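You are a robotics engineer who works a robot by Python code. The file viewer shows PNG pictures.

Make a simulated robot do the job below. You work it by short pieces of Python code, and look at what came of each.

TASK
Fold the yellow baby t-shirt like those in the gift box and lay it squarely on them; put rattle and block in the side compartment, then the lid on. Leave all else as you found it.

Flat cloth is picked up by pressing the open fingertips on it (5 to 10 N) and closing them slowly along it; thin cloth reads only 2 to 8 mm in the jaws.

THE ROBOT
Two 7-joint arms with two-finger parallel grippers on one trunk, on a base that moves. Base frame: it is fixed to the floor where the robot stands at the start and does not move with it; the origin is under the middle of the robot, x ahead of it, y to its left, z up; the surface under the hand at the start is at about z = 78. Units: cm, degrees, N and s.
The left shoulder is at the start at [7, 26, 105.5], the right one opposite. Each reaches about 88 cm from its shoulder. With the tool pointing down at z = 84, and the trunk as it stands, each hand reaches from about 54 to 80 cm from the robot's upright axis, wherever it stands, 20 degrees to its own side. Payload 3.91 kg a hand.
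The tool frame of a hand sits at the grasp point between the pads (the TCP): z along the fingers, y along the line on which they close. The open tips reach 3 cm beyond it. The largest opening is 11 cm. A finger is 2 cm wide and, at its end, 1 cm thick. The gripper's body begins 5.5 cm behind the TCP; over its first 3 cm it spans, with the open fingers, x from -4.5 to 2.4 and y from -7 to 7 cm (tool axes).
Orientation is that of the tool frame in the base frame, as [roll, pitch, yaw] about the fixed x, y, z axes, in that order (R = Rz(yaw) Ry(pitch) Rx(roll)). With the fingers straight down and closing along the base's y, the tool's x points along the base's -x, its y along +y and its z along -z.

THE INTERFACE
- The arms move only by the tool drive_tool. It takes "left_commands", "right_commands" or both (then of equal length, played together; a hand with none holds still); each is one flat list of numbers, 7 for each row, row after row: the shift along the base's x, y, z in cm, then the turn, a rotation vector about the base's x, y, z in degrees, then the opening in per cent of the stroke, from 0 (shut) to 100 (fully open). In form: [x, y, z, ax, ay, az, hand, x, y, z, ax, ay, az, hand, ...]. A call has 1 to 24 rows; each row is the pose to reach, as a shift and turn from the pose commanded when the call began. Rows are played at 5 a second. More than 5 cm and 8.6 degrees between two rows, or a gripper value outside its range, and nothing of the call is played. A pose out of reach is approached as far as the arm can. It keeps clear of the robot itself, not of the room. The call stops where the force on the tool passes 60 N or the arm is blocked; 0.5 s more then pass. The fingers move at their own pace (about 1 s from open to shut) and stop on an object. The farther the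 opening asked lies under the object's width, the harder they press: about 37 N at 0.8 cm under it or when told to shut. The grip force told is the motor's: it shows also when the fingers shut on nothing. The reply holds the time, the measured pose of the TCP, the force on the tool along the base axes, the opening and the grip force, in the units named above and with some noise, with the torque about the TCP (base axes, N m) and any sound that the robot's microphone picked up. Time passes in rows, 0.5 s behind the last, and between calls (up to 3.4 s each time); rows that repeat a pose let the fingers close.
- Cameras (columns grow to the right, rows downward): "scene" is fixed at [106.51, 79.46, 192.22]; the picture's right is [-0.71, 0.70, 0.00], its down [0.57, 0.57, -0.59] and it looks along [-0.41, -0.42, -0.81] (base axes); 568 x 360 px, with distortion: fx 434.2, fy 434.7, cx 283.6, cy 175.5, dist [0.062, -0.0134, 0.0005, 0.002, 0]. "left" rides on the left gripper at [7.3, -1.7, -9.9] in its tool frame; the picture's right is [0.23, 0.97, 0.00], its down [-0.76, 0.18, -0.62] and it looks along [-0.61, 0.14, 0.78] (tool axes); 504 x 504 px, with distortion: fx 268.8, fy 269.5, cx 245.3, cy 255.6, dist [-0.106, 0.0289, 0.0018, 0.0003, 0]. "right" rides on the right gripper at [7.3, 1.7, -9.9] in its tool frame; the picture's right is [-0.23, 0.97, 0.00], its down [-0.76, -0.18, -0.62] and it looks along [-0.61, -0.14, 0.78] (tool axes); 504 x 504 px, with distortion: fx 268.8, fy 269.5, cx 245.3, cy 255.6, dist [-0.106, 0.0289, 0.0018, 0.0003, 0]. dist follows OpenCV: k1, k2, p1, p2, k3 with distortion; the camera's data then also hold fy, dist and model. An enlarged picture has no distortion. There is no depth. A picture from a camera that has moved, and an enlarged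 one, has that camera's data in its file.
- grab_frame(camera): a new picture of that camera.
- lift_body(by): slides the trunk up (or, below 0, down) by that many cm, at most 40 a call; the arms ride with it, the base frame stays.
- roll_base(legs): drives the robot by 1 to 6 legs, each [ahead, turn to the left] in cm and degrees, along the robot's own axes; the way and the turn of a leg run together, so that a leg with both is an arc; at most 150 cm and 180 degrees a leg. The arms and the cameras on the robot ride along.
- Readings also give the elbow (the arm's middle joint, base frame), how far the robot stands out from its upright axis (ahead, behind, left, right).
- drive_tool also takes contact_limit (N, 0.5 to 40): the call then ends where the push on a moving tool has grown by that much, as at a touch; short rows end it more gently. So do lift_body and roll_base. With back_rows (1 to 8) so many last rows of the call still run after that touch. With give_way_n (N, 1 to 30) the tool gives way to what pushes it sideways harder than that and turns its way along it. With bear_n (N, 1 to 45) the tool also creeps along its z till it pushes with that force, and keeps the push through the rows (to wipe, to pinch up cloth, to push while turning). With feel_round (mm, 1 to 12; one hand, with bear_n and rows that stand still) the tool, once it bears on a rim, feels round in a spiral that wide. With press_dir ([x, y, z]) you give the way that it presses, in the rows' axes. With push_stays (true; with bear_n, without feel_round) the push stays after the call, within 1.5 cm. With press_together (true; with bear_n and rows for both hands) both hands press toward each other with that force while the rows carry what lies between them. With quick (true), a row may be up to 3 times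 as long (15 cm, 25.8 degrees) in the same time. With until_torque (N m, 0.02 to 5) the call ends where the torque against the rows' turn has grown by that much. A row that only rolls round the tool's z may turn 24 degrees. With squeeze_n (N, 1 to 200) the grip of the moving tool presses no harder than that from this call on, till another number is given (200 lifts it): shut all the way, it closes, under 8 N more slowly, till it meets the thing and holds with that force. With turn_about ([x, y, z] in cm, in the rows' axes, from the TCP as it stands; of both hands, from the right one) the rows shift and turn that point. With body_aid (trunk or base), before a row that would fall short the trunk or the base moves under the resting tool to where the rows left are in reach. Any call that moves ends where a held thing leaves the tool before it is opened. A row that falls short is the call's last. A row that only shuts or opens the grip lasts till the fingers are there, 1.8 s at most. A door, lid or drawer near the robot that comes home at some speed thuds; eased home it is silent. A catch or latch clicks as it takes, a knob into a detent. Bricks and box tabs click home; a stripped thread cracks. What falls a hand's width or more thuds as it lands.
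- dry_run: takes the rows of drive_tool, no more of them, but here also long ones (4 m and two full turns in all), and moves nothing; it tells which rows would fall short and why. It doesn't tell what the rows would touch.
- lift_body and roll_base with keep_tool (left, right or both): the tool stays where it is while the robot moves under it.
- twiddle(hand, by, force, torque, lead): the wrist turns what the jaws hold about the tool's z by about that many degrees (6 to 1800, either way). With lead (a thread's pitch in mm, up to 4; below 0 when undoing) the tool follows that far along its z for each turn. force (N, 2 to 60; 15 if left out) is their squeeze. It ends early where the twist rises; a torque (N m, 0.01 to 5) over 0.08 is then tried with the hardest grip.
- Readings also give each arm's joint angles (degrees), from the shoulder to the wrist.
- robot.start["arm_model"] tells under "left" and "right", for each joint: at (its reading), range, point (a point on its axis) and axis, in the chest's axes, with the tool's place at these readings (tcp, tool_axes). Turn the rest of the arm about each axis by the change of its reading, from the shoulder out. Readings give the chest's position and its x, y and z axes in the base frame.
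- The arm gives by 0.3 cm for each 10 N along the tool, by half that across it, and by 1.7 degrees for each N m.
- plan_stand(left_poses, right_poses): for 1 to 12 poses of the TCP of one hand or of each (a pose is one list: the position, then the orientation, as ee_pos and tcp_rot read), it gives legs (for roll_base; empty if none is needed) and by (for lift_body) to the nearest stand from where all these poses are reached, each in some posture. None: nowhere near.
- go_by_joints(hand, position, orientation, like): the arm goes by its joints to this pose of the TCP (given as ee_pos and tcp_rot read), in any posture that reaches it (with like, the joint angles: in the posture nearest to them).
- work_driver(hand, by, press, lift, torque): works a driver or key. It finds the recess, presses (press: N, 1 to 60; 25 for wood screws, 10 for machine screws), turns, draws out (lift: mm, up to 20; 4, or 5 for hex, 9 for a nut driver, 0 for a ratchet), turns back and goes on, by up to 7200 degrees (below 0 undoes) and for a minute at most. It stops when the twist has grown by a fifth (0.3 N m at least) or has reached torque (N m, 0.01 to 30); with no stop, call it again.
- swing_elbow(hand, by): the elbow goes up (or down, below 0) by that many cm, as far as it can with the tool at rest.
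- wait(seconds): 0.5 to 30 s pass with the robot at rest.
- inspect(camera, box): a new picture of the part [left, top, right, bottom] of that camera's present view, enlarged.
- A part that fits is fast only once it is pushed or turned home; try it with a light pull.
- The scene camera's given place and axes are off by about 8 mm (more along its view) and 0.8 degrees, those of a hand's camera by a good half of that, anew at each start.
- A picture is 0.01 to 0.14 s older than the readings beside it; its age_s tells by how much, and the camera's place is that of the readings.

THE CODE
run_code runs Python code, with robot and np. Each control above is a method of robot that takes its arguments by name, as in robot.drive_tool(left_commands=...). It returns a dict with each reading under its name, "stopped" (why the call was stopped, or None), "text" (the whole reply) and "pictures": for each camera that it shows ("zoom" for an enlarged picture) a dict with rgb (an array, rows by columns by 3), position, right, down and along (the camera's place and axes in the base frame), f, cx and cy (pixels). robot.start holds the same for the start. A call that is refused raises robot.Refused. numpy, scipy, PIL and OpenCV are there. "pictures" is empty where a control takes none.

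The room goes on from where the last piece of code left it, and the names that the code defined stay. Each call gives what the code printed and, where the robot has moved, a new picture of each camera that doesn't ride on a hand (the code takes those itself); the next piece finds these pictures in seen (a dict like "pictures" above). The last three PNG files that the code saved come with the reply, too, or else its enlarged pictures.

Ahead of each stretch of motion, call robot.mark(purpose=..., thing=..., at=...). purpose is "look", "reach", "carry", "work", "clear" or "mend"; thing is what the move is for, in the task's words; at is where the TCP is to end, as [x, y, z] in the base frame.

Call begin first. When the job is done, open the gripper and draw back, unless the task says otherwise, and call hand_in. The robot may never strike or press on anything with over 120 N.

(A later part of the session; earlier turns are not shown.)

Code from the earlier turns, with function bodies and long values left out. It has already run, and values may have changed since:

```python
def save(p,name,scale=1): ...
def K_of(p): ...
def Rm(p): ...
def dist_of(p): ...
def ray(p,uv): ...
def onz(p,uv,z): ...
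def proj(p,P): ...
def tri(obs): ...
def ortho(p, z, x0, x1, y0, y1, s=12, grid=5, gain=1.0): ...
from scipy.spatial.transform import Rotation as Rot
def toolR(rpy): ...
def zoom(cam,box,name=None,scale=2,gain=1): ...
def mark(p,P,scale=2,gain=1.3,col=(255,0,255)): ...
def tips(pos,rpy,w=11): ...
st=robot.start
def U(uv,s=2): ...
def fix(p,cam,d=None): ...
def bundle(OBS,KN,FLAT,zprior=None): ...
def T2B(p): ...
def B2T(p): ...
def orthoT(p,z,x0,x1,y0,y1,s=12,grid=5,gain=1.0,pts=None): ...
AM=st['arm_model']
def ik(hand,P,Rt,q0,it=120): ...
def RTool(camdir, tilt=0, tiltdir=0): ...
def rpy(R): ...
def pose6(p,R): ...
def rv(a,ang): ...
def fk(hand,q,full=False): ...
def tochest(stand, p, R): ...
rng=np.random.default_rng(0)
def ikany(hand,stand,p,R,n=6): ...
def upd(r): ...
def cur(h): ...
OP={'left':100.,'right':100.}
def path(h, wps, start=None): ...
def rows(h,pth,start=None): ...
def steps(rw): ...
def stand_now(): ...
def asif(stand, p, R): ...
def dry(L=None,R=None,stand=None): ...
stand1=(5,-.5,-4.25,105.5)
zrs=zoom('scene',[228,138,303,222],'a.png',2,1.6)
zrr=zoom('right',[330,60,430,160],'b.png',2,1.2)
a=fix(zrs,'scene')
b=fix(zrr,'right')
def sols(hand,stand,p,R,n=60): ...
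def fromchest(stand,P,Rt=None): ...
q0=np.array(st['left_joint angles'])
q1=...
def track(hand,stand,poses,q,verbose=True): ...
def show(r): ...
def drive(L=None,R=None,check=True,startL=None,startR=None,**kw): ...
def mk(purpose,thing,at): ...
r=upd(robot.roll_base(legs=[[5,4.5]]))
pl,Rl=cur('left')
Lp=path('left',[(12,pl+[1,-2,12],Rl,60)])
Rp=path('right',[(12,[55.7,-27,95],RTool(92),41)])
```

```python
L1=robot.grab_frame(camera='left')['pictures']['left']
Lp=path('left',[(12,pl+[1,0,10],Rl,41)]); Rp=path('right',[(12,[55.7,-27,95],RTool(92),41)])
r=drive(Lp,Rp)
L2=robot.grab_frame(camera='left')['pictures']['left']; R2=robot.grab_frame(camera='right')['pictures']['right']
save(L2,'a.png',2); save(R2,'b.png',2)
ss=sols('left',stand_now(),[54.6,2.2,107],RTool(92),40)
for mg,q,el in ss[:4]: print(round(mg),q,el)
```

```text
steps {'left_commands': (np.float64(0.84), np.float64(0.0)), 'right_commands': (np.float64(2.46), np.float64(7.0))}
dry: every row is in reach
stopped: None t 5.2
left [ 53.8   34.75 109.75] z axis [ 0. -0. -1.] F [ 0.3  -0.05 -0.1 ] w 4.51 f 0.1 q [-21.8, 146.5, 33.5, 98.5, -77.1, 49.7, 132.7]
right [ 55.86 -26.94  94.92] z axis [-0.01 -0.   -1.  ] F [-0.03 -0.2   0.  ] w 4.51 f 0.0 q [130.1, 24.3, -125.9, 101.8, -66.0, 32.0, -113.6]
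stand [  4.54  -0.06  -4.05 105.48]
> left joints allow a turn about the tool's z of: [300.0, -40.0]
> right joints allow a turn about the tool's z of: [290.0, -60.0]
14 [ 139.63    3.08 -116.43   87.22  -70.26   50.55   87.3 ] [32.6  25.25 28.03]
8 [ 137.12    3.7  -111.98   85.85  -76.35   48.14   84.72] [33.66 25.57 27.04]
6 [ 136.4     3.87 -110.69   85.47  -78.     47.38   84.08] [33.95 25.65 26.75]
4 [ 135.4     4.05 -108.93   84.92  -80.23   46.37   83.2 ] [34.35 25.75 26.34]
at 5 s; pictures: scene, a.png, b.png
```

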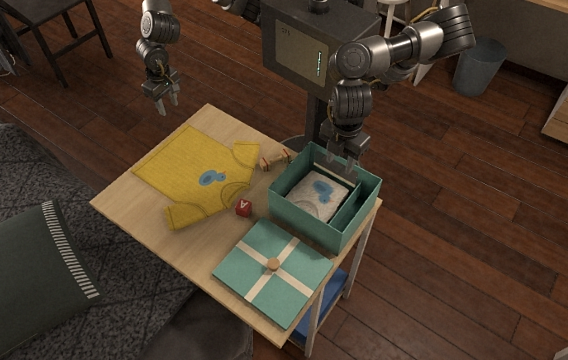

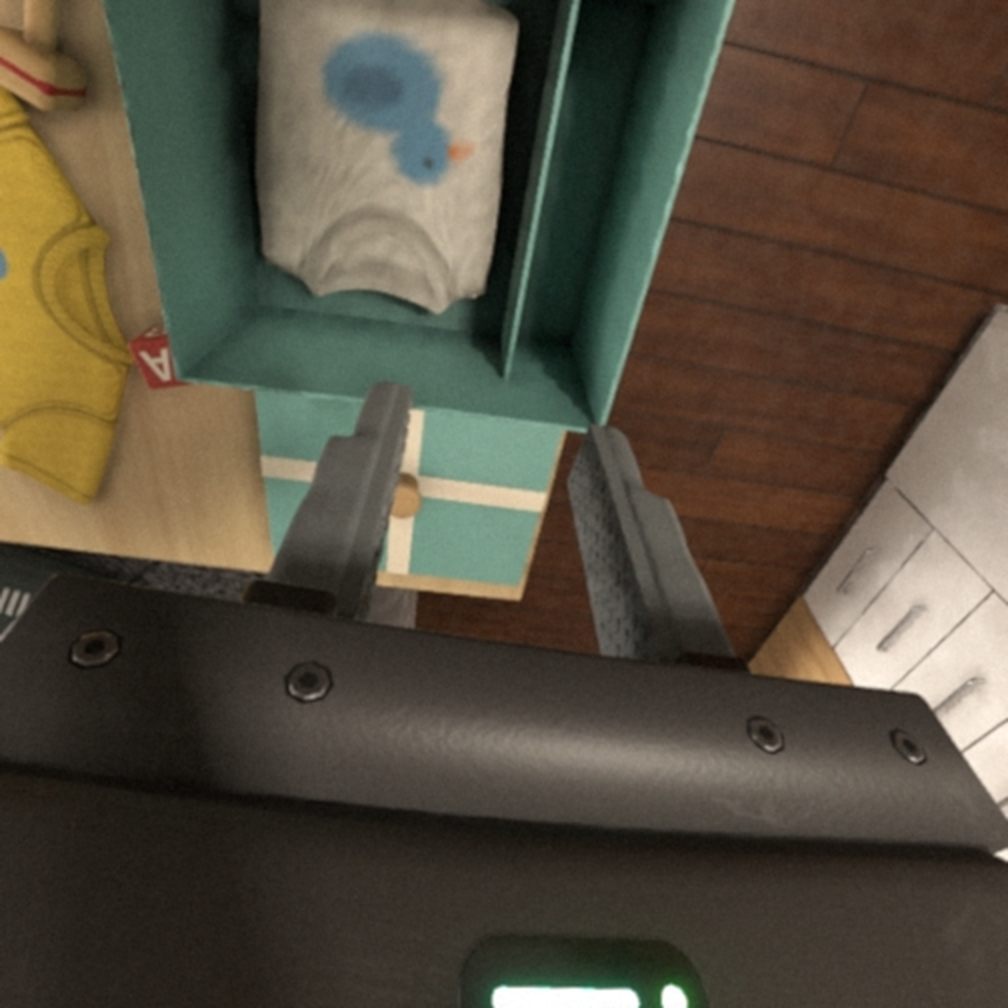

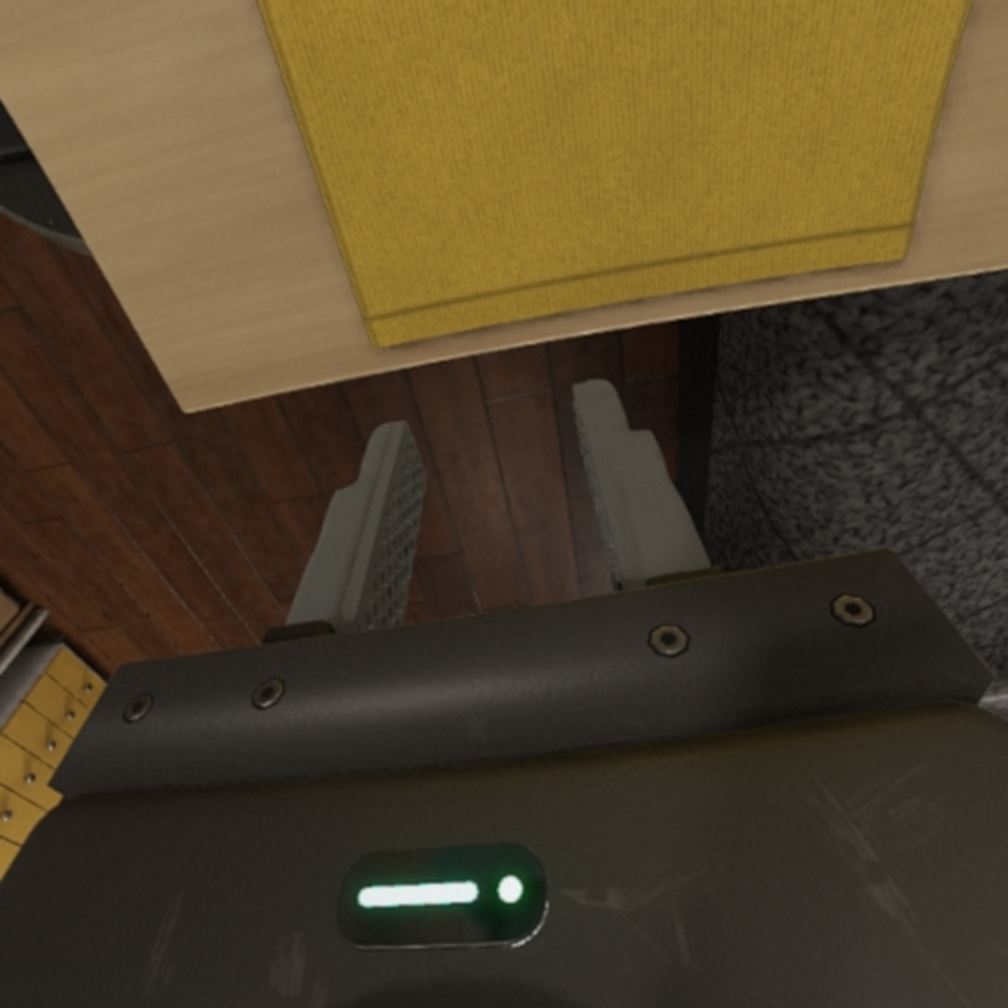

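```python
mk('reach','yellow baby t-shirt',[54.6,2.2,81])
p6=pose6([54.6,2.2,106],RTool(92))
r=upd(robot.go_by_joints(hand='left',position=p6[:3],orientation=p6[3:],like=[141,3,-120,90,-64,50,90])); show(r)
L3=robot.grab_frame(camera='left')['pictures']['left']
save(np.hstack([orthoT(fix(L3,'left'),78.3,36,86,-32,20,10,gain=1.2),orthoT(fix(R2,'right'),78.3,36,86,-32,20,10,gain=1.2)]),'a.png')
save(L3,'b.png',2)
```

```text
stopped: None t 12.5
left [ 54.58   2.15 106.02] z axis [ 0.  0. -1.] F [0.21 0.07 0.2 ] w 4.51 f 0.0 q [140.4, 4.2, -118.2, 91.0, -65.8, 49.8, 91.0]
right [ 55.86 -26.96  94.92] z axis [-0.01 -0.   -1.  ] F [ 0.05 -0.31  0.1 ] w 4.51 f 0.0 q [130.1, 24.3, -125.9, 101.8, -66.0, 31.9, -113.5]
stand [  4.54  -0.06  -4.05 105.51]
at 13 s; pictures: scene, a.png, b.png
```

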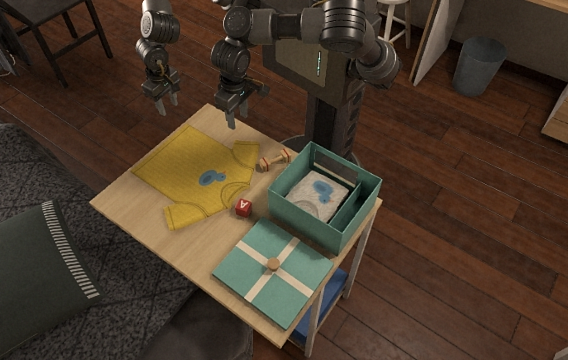

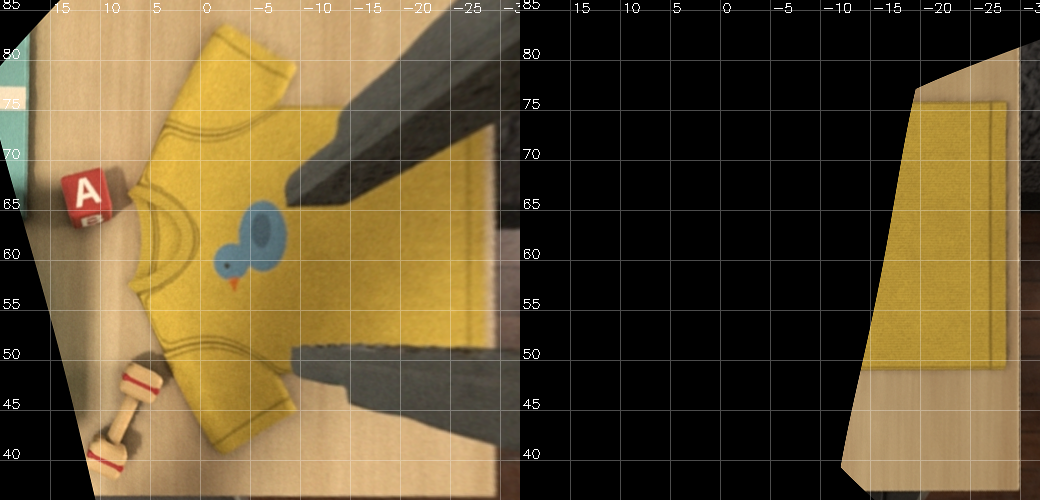

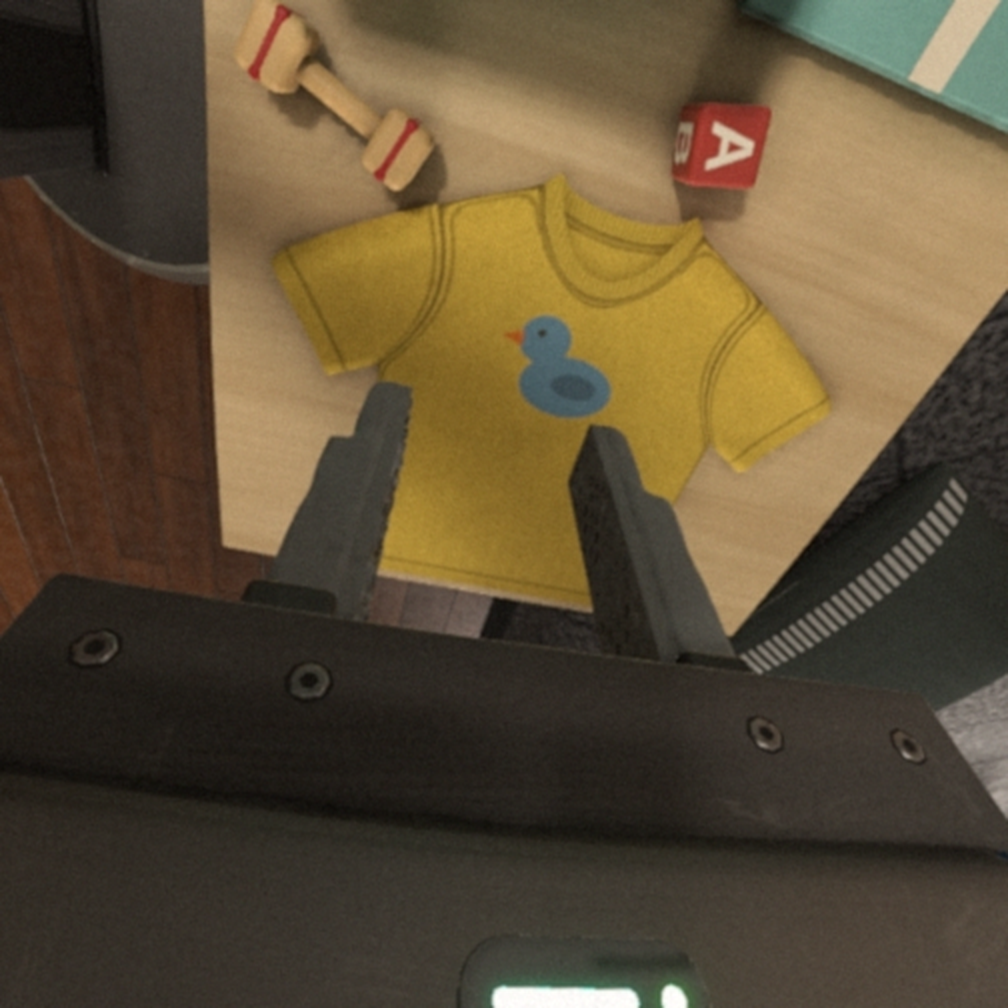

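```python
pL=np.array([54.55,2.4,82.0]); pR=np.array([55.9,-26.9,82.0])
r=drive(path('left',[(10,pL,RTool(92),41)]),path('right',[(10,pR,RTool(92),41)]))
def pinch(hands,op,force=7,hold=7,n=9,**kw):
    a={}
    for h in hands:
        o=[op]*hold+list(np.linspace(op,0,n+1)[1:])+[0,0]
        a[h+'_commands']=[float(x) for k in o for x in (0,0,0,0,0,0,k)]
        OP[h]=0.
    r=upd(robot.drive_tool(**a,bear_n=force,**kw)); show(r); return r
r=pinch(['left','right'],41)
def hc(cam): return robot.grab_frame(camera=cam)['pictures'][cam]
L4=hc('left'); R4=hc('right'); save(np.hstack([L4['rgb'],R4['rgb']]),'a.png',1.5)
z=zoom('scene',[120,100,290,240],'b.png',2,1.5)
```

```text
steps {'left_commands': (np.float64(2.4), np.float64(0.01)), 'right_commands': (np.float64(1.29), np.float64(0.03))}
dry: every row is in reach
stopped: None t 15.0
left [54.6   2.45 81.95] z axis [ 0.  0. -1.] F [0.33 0.15 0.5 ] w 4.51 f 0.0 q [115.3, 4.6, -123.4, 103.0, -54.5, 18.0, 102.7]
right [ 55.93 -26.9   81.97] z axis [ 0.  0. -1.] F [-0.08 -0.49 -0.1 ] w 4.51 f 0.2 q [114.1, 26.0, -125.2, 103.9, -61.5, 15.3, -111.1]
stand [  4.54  -0.06  -4.05 105.51]
> left joints allow a turn about the tool's z of: [280.0, -70.0]
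> right joints allow a turn about the tool's z of: [280.0, -60.0]
stopped: None t 20.8
left [54.5   2.41 81.22] z axis [ 0.  0. -1.] F [0.41 0.04 7.  ] w 0.35 f 36.8 q [114.3, 4.5, -123.5, 102.7, -54.5, 17.2, 102.4]
right [ 55.89 -26.83  81.24] z axis [ 0.01  0.01 -1.  ] F [ 0.12 -0.52  7.  ] w 0.37 f 36.9 q [113.1, 26.1, -125.2, 103.8, -61.1, 14.3, -111.2]
stand [  4.54  -0.06  -4.05 105.51]
> left joints allow a turn about the tool's z of: [280.0, -70.0]
> right joints allow a turn about the tool's z of: [280.0, -60.0]
at 21 s; pictures: scene, a.png, b.png
```

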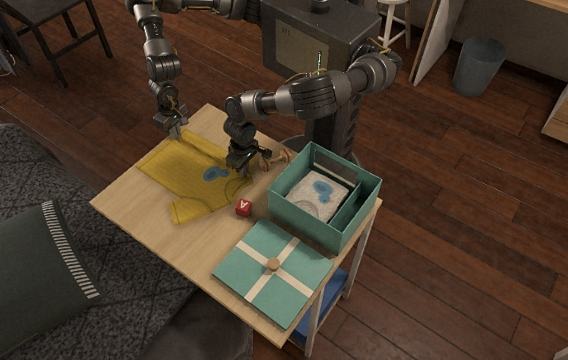

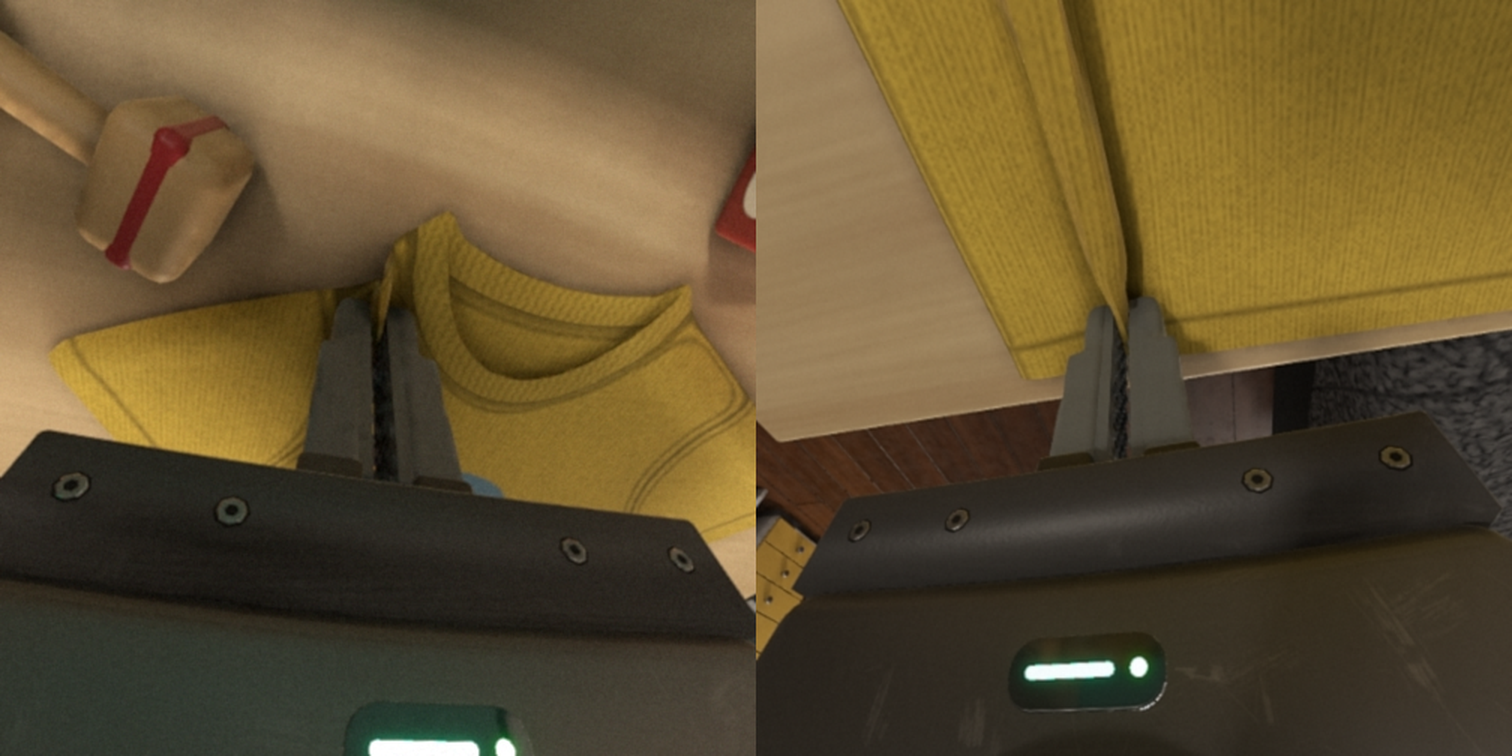

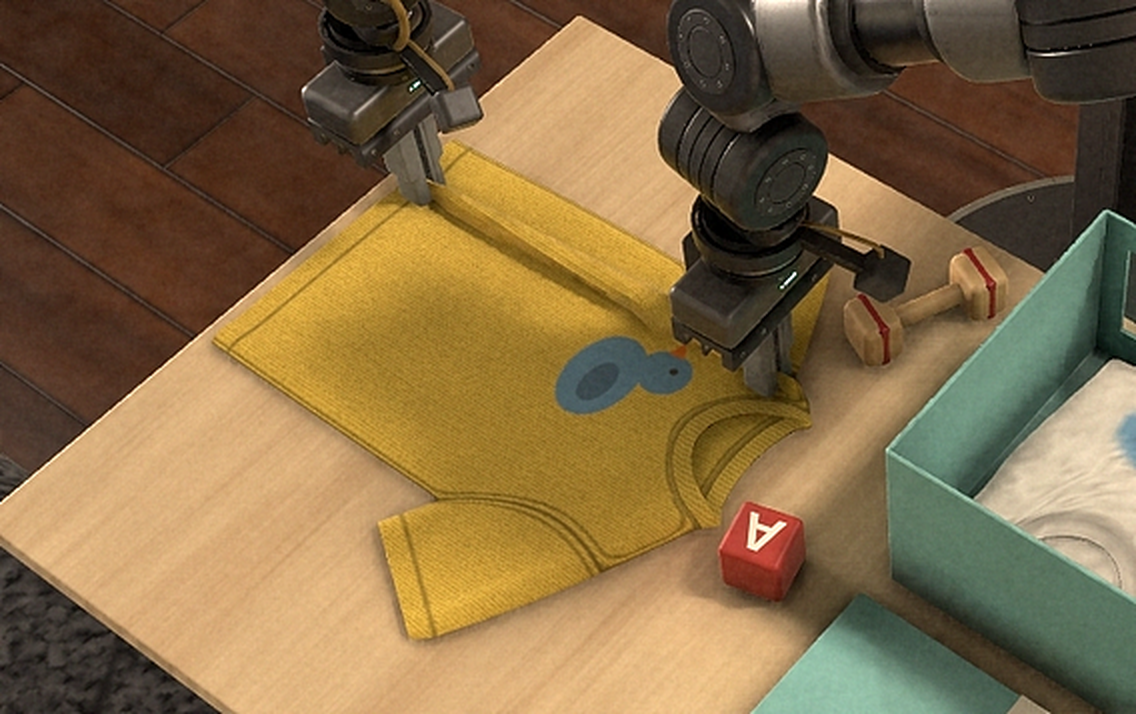

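```python
Z0=81.2
mk('work','yellow baby t-shirt',[41,2.4,Z0+29.5])
pl,Rl=cur('left'); pr,Rr=cur('right')
def both(wps,vl,vr):
    L=[(k,[u+0,vl,Z0+h],RTool(92),0) for k,u,h in wps]; R=[(k,[u+1.35,vr,Z0+h],RTool(92),0) for k,u,h in wps]
    return path('left',L),path('right',R)
Lp,Rp=both([(4,54.2,5),(10,50.5,17),(17,42,28),(20,40.5,29.5)],2.45,-26.95)
r=drive(Lp,Rp)
L5=hc('left'); R5=hc('right'); save(np.hstack([L5['rgb'],R5['rgb']]),'a.png',1.5)
z=zoom('scene',[120,30,340,240],'b.png',2,1.5)
```

```text
steps {'left_commands': (np.float64(2.32), np.float64(0.06)), 'right_commands': (np.float64(2.32), np.float64(0.13))}
dry: every row is in reach
stopped: None t 25.3
left [ 40.56   2.44 110.39] z axis [ 0.  0. -1.] F [ 0.25 -0.34  0.1 ] w 0.35 f 36.9 q [148.4, 11.7, -99.3, 113.1, -65.5, 53.2, 115.2]
right [ 41.84 -27.02 110.38] z axis [ 0. -0. -1.] F [ 0.14  0.28 -0.3 ] w 0.37 f 36.7 q [156.6, 31.1, -119.1, 118.7, -72.8, 52.6, -105.5]
stand [  4.54  -0.06  -4.05 105.47]
> left joints allow a turn about the tool's z of: [300.0, -60.0]
> right joints allow a turn about the tool's z of: [270.0, -70.0]
at 26 s; pictures: scene, a.png, b.png
```

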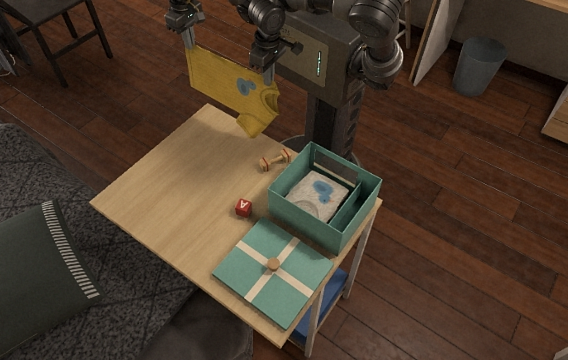

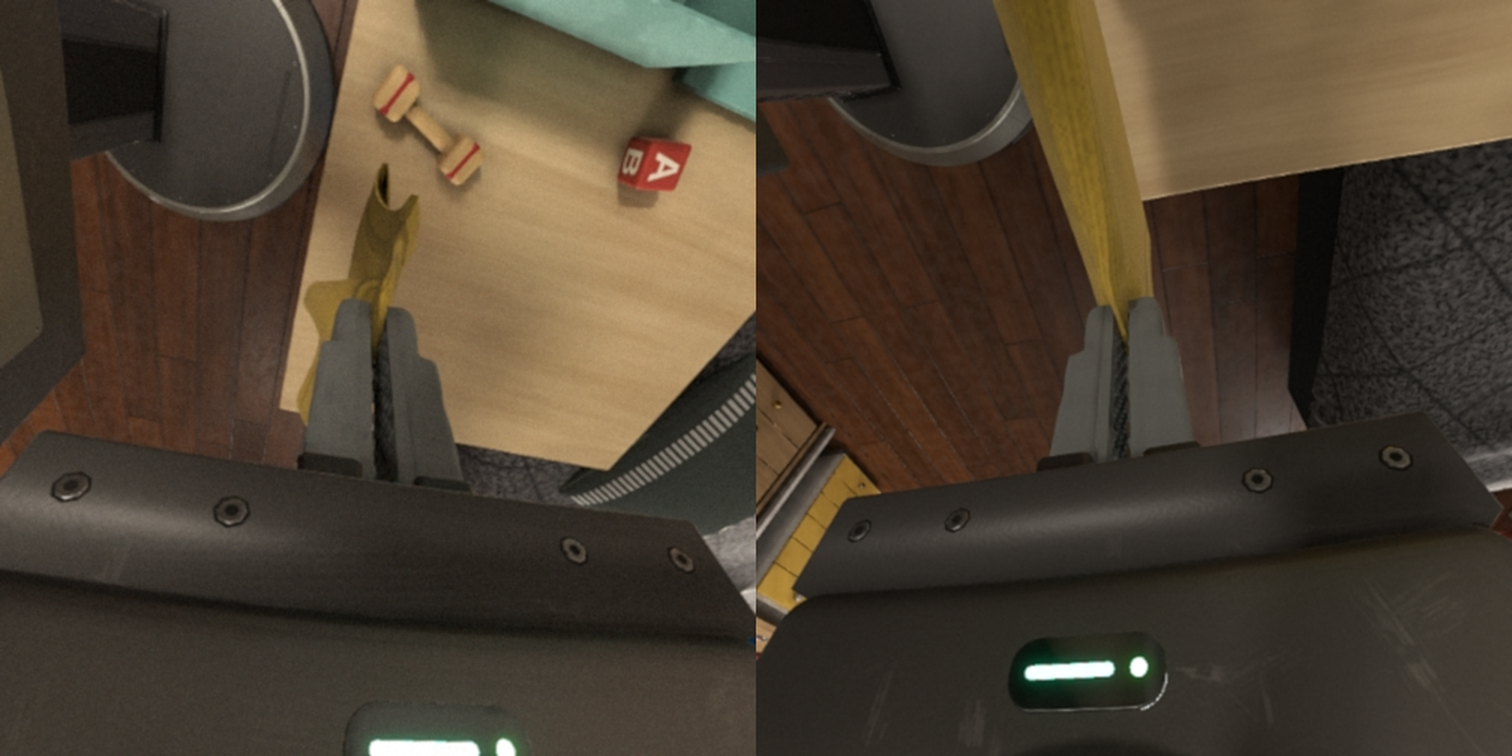

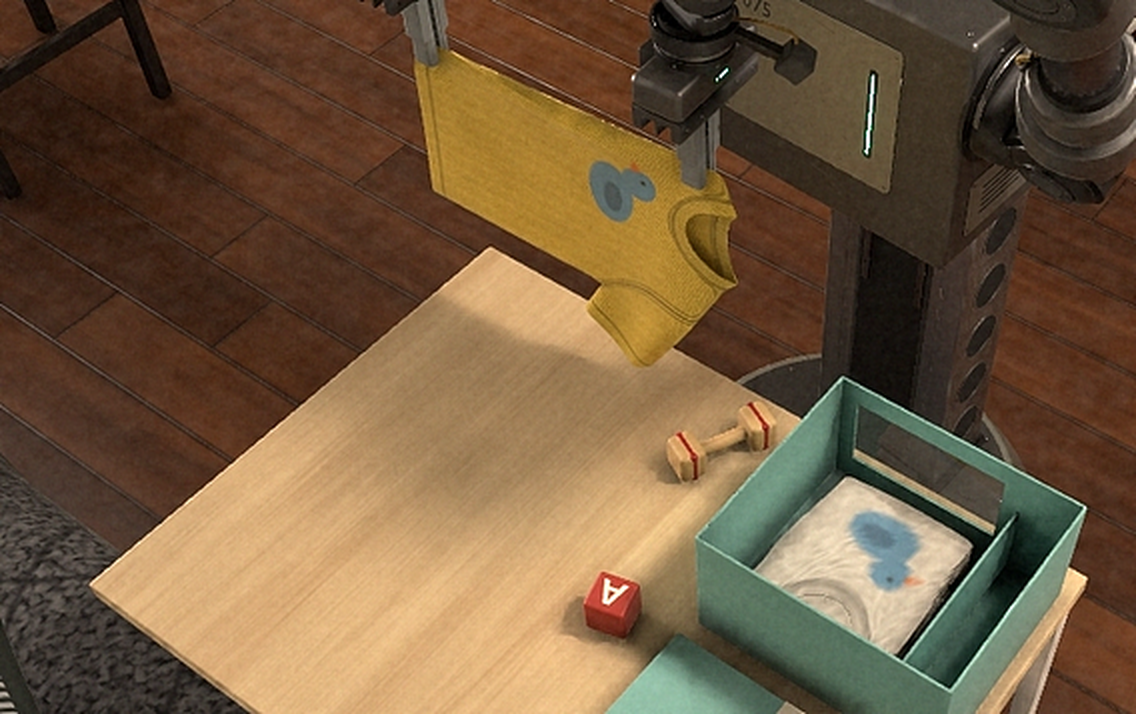

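```python
def onu(p,uv,u):
    d=B2T(ray(p,uv)); o=B2T(p['position']); return o+d*(u-o[0])/d[0]
zf_=fix(z,'scene'); print('sleeve tip',onu(zf_,U((641,365)),40.7),'hem corner',onu(zf_,U((432,190)),41.8))
w=[(3,42,26.8,-.8),(6,46,24,0),(10,53,20,.6),(14,60,14.5,.8),(18,66,8,.8),(21,69.3,3.3,.8),(24,70.7,0.9,.8)]
mk('work','yellow baby t-shirt',[71.1,2.45,Z0+.9])
Lp=path('left',[(k,[u+d/2,2.45,Z0+h],RTool(92-4*k/24),0) for k,u,h,d in w]); Rp=path('right',[(k,[u-d/2,-26.95,Z0+h],RTool(92-4*k/24),0) for k,u,h,d in w])
r=drive(Lp,Rp)
L6=hc('left'); R6=hc('right'); save(np.hstack([L6['rgb'],R6['rgb']]),'a.png',1.5)
z=zoom('scene',[110,100,290,240],'b.png',2,1.5)
save(orthoT(fix(z,'scene'),78.4,36,86,-32,20,18,gain=1.4),'c.png')
```

```text
sleeve tip [40.7  -5.55 78.57] hem corner [ 41.8  -31.12  89.31]
steps {'left_commands': (np.float64(2.28), np.float64(0.25)), 'right_commands': (np.float64(2.27), np.float64(0.2))}
dry: every row is in reach
stopped: None t 31.7
left [71.12  2.52 82.14] z axis [ 0.  0. -1.] F [ 0.12 -0.52  0.5 ] w 0.35 f 37.4 q [104.8, -7.0, -131.0, 49.1, -65.1, 38.2, 61.6]
right [ 70.33 -26.88  82.1 ] z axis [-0. -0. -1.] F [ 0.07 -0.21  0.6 ] w 0.37 f 37.0 q [106.1, 8.0, -132.3, 55.5, -64.5, 35.1, -132.6]
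stand [  4.54  -0.06  -4.05 105.45]
> left joints allow a turn about the tool's z of: [250.0, -130.0]
> right joints allow a turn about the tool's z of: [320.0, -50.0]
at 32 s; pictures: scene, a.png, b.png, c.png
```

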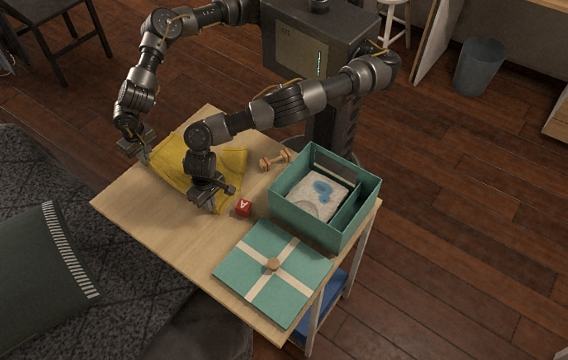

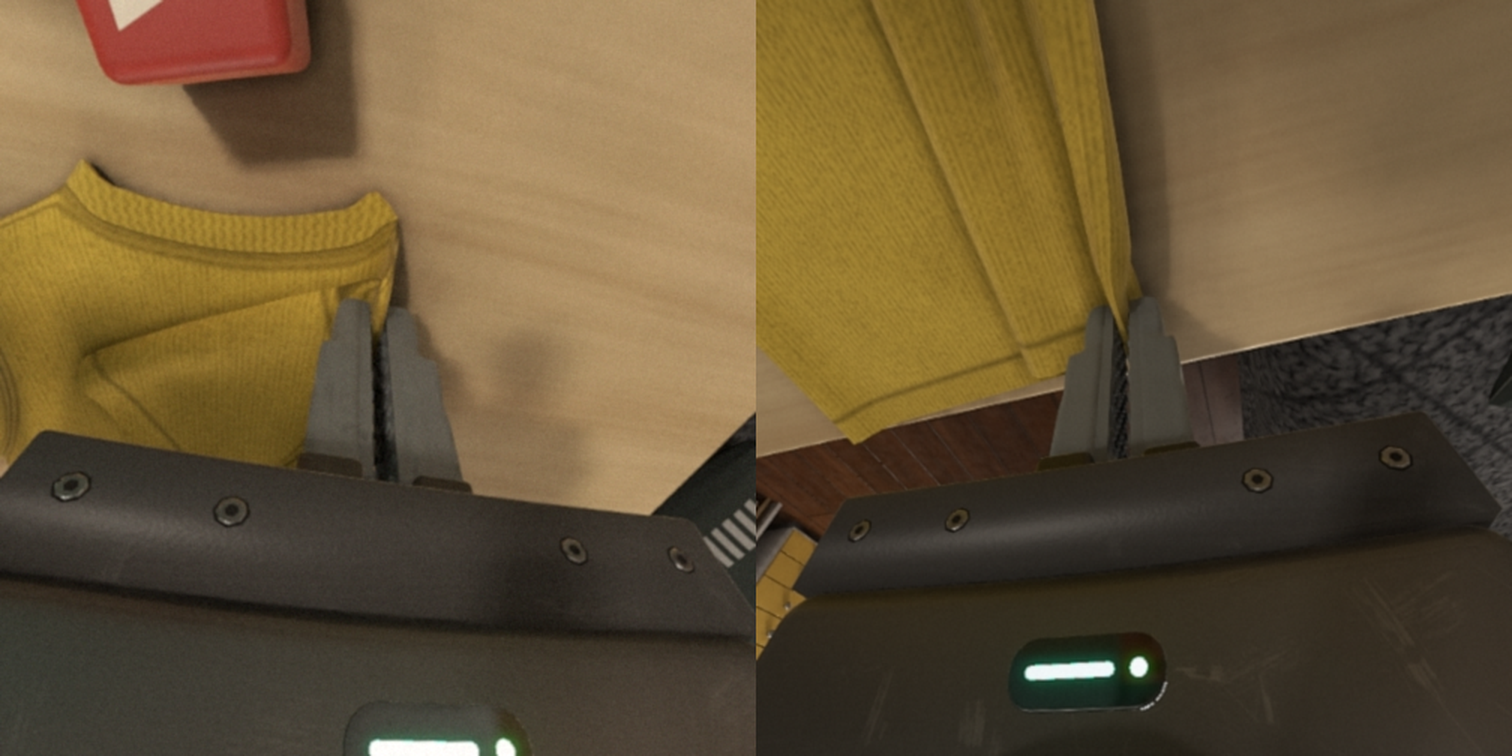

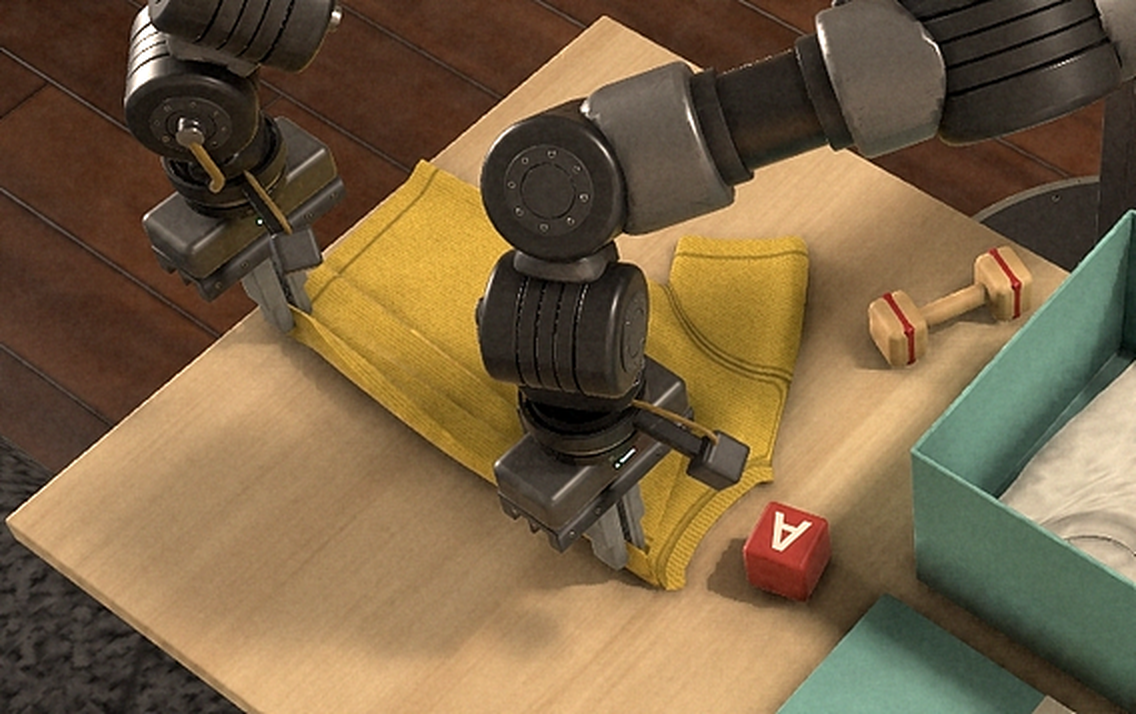

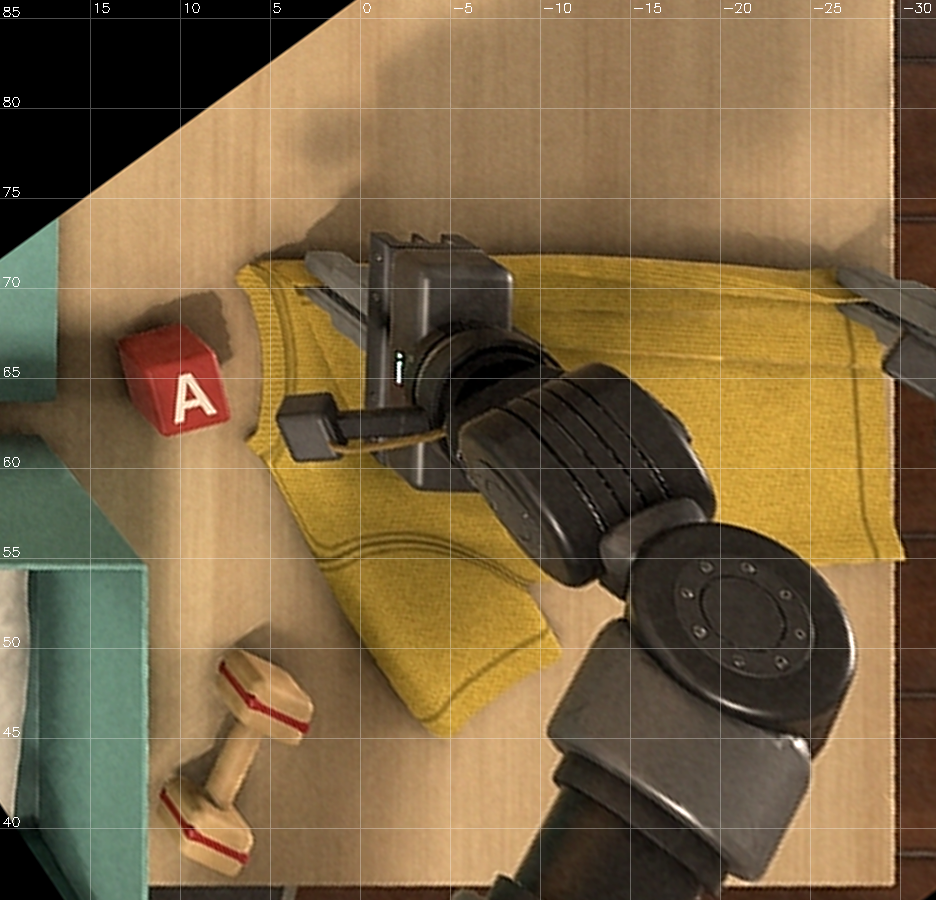

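```python
mk('clear','yellow baby t-shirt',[74,3,84])
Lp=path('left',[(4,[72.6,3.1,Z0+.7],RTool(88),0),(9,[74.0,3.1,Z0+.7],RTool(88),30)])
Rp=path('right',[(4,[70.8,-26.3,Z0+.7],RTool(88),0),(9,[72.2,-26.3,Z0+.7],RTool(88),30)])
r=drive(Lp,Rp)
L6=hc('left'); R6=hc('right'); save(np.hstack([L6['rgb'],R6['rgb']]),'a.png',1.5)
z=zoom('scene',[110,100,290,240],'b.png',2,1.5)
```

```text
steps {'left_commands': (np.float64(0.46), np.float64(0.08)), 'right_commands': (np.float64(0.36), np.float64(0.06))}
dry: every row is in reach
stopped: None t 34.2
left [74.    3.08 81.87] z axis [-0.01 -0.   -1.  ] F [0.11 0.08 0.4 ] w 3.32 f 0.1 q [101.2, -13.1, -144.6, 33.6, -60.9, 52.8, 57.4]
right [ 72.17 -26.28  81.87] z axis [-0.    0.01 -1.  ] F [-0.02 -0.1   0.  ] w 3.34 f 0.0 q [103.9, 3.3, -137.0, 45.6, -63.5, 41.8, -135.5]
stand [  4.54  -0.06  -4.05 105.45]
> left joints allow a turn about the tool's z of: [230.0, -120.0]
> right joints allow a turn about the tool's z of: [330.0, -40.0]
at 34 s; pictures: scene, a.png, b.png
```

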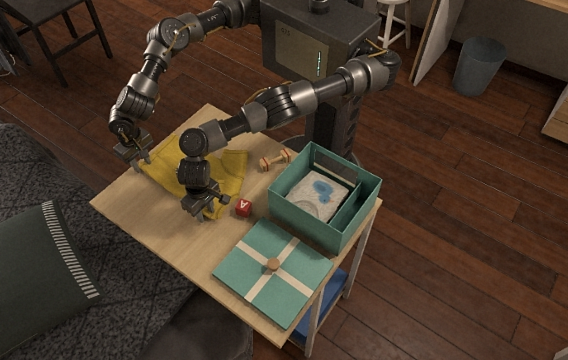

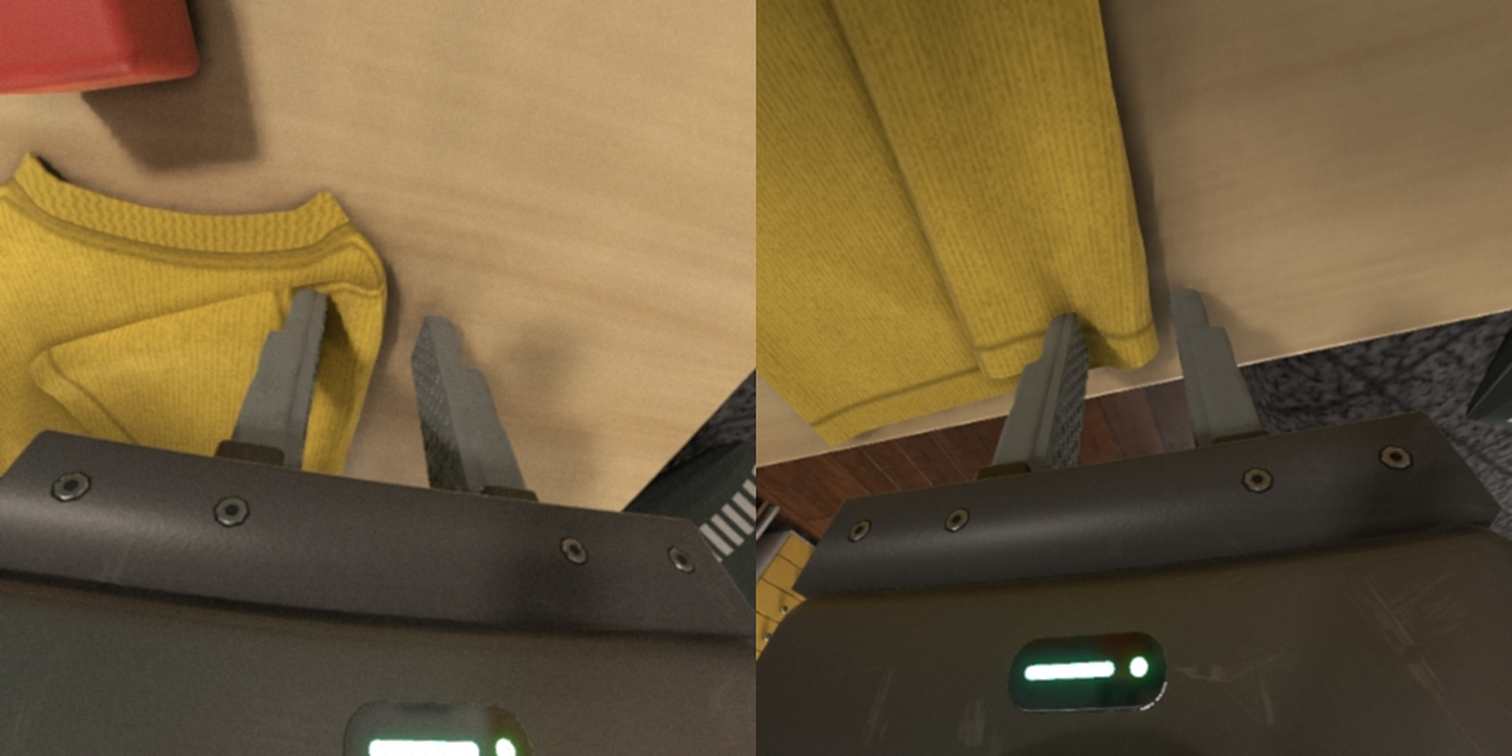

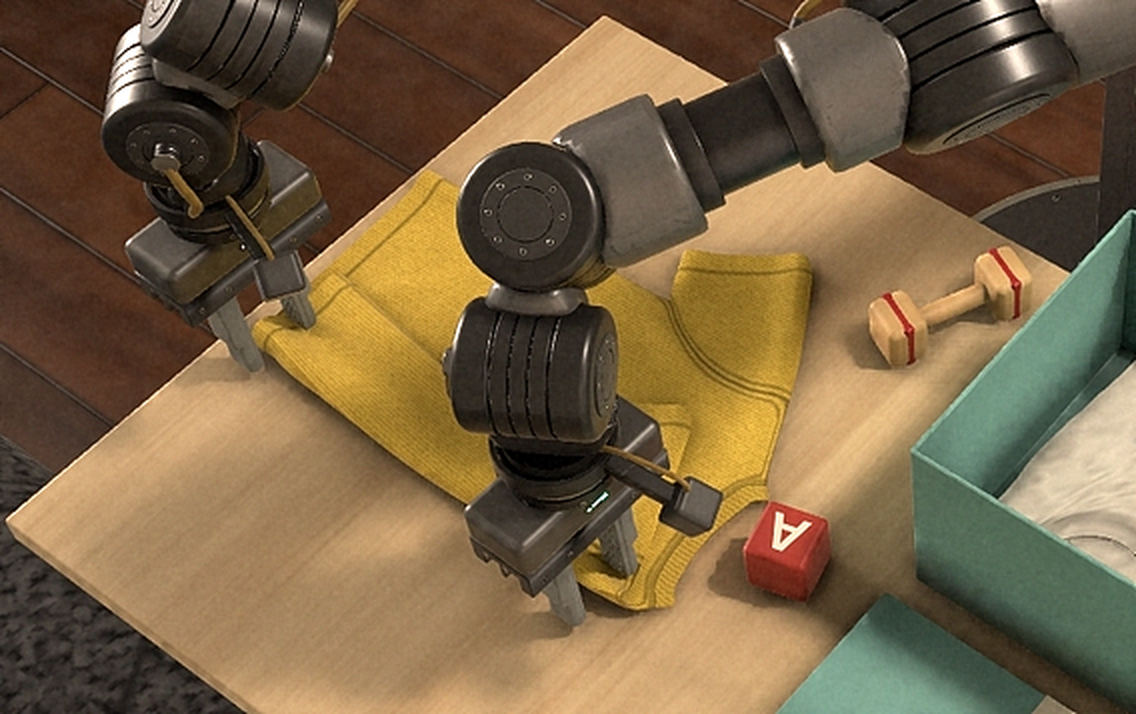

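```python
mk('reach','yellow baby t-shirt',[49,-6,81.2])
Lp=path('left',[(3,[73.3,3,86],RTool(88),30),(13,[50,-4,97],RTool(88),36)])
Rp=path('right',[(3,[71.8,-26.3,86],RTool(88),30),(13,[56,-26.5,94],RTool(90),36)])
r=drive(Lp,Rp)
L7=hc('left'); R7=hc('right'); save(np.hstack([L7['rgb'],R7['rgb']]),'a.png',1.5)
z=zoom('scene',[115,115,275,235],'b.png',2,1.5)
save(orthoT(fix(z,'scene'),78.5,40,80,-32,12,24,gain=1.4),'c.png')
```

```text
steps {'left_commands': (np.float64(4.09), np.float64(0.13)), 'right_commands': (np.float64(2.64), np.float64(0.2))}
dry: every row is in reach
stopped: None t 37.4
left [50.03 -3.94 97.03] z axis [ 0.   -0.01 -1.  ] F [ 0.2  -0.03  0.3 ] w 3.94 f 0.1 q [126.3, 0.8, -103.9, 99.5, -70.1, 33.3, 102.8]
right [ 56.07 -26.56  93.99] z axis [ 0.01 -0.   -1.  ] F [-0.1   0.02 -0.3 ] w 3.96 f 0.1 q [125.4, 26.1, -118.8, 101.7, -71.8, 27.9, -111.9]
stand [  4.54  -0.06  -4.05 105.51]
> left joints allow a turn about the tool's z of: [290.0, -70.0]
> right joints allow a turn about the tool's z of: [280.0, -60.0]
at 37 s; pictures: scene, a.png, b.png, c.png
```

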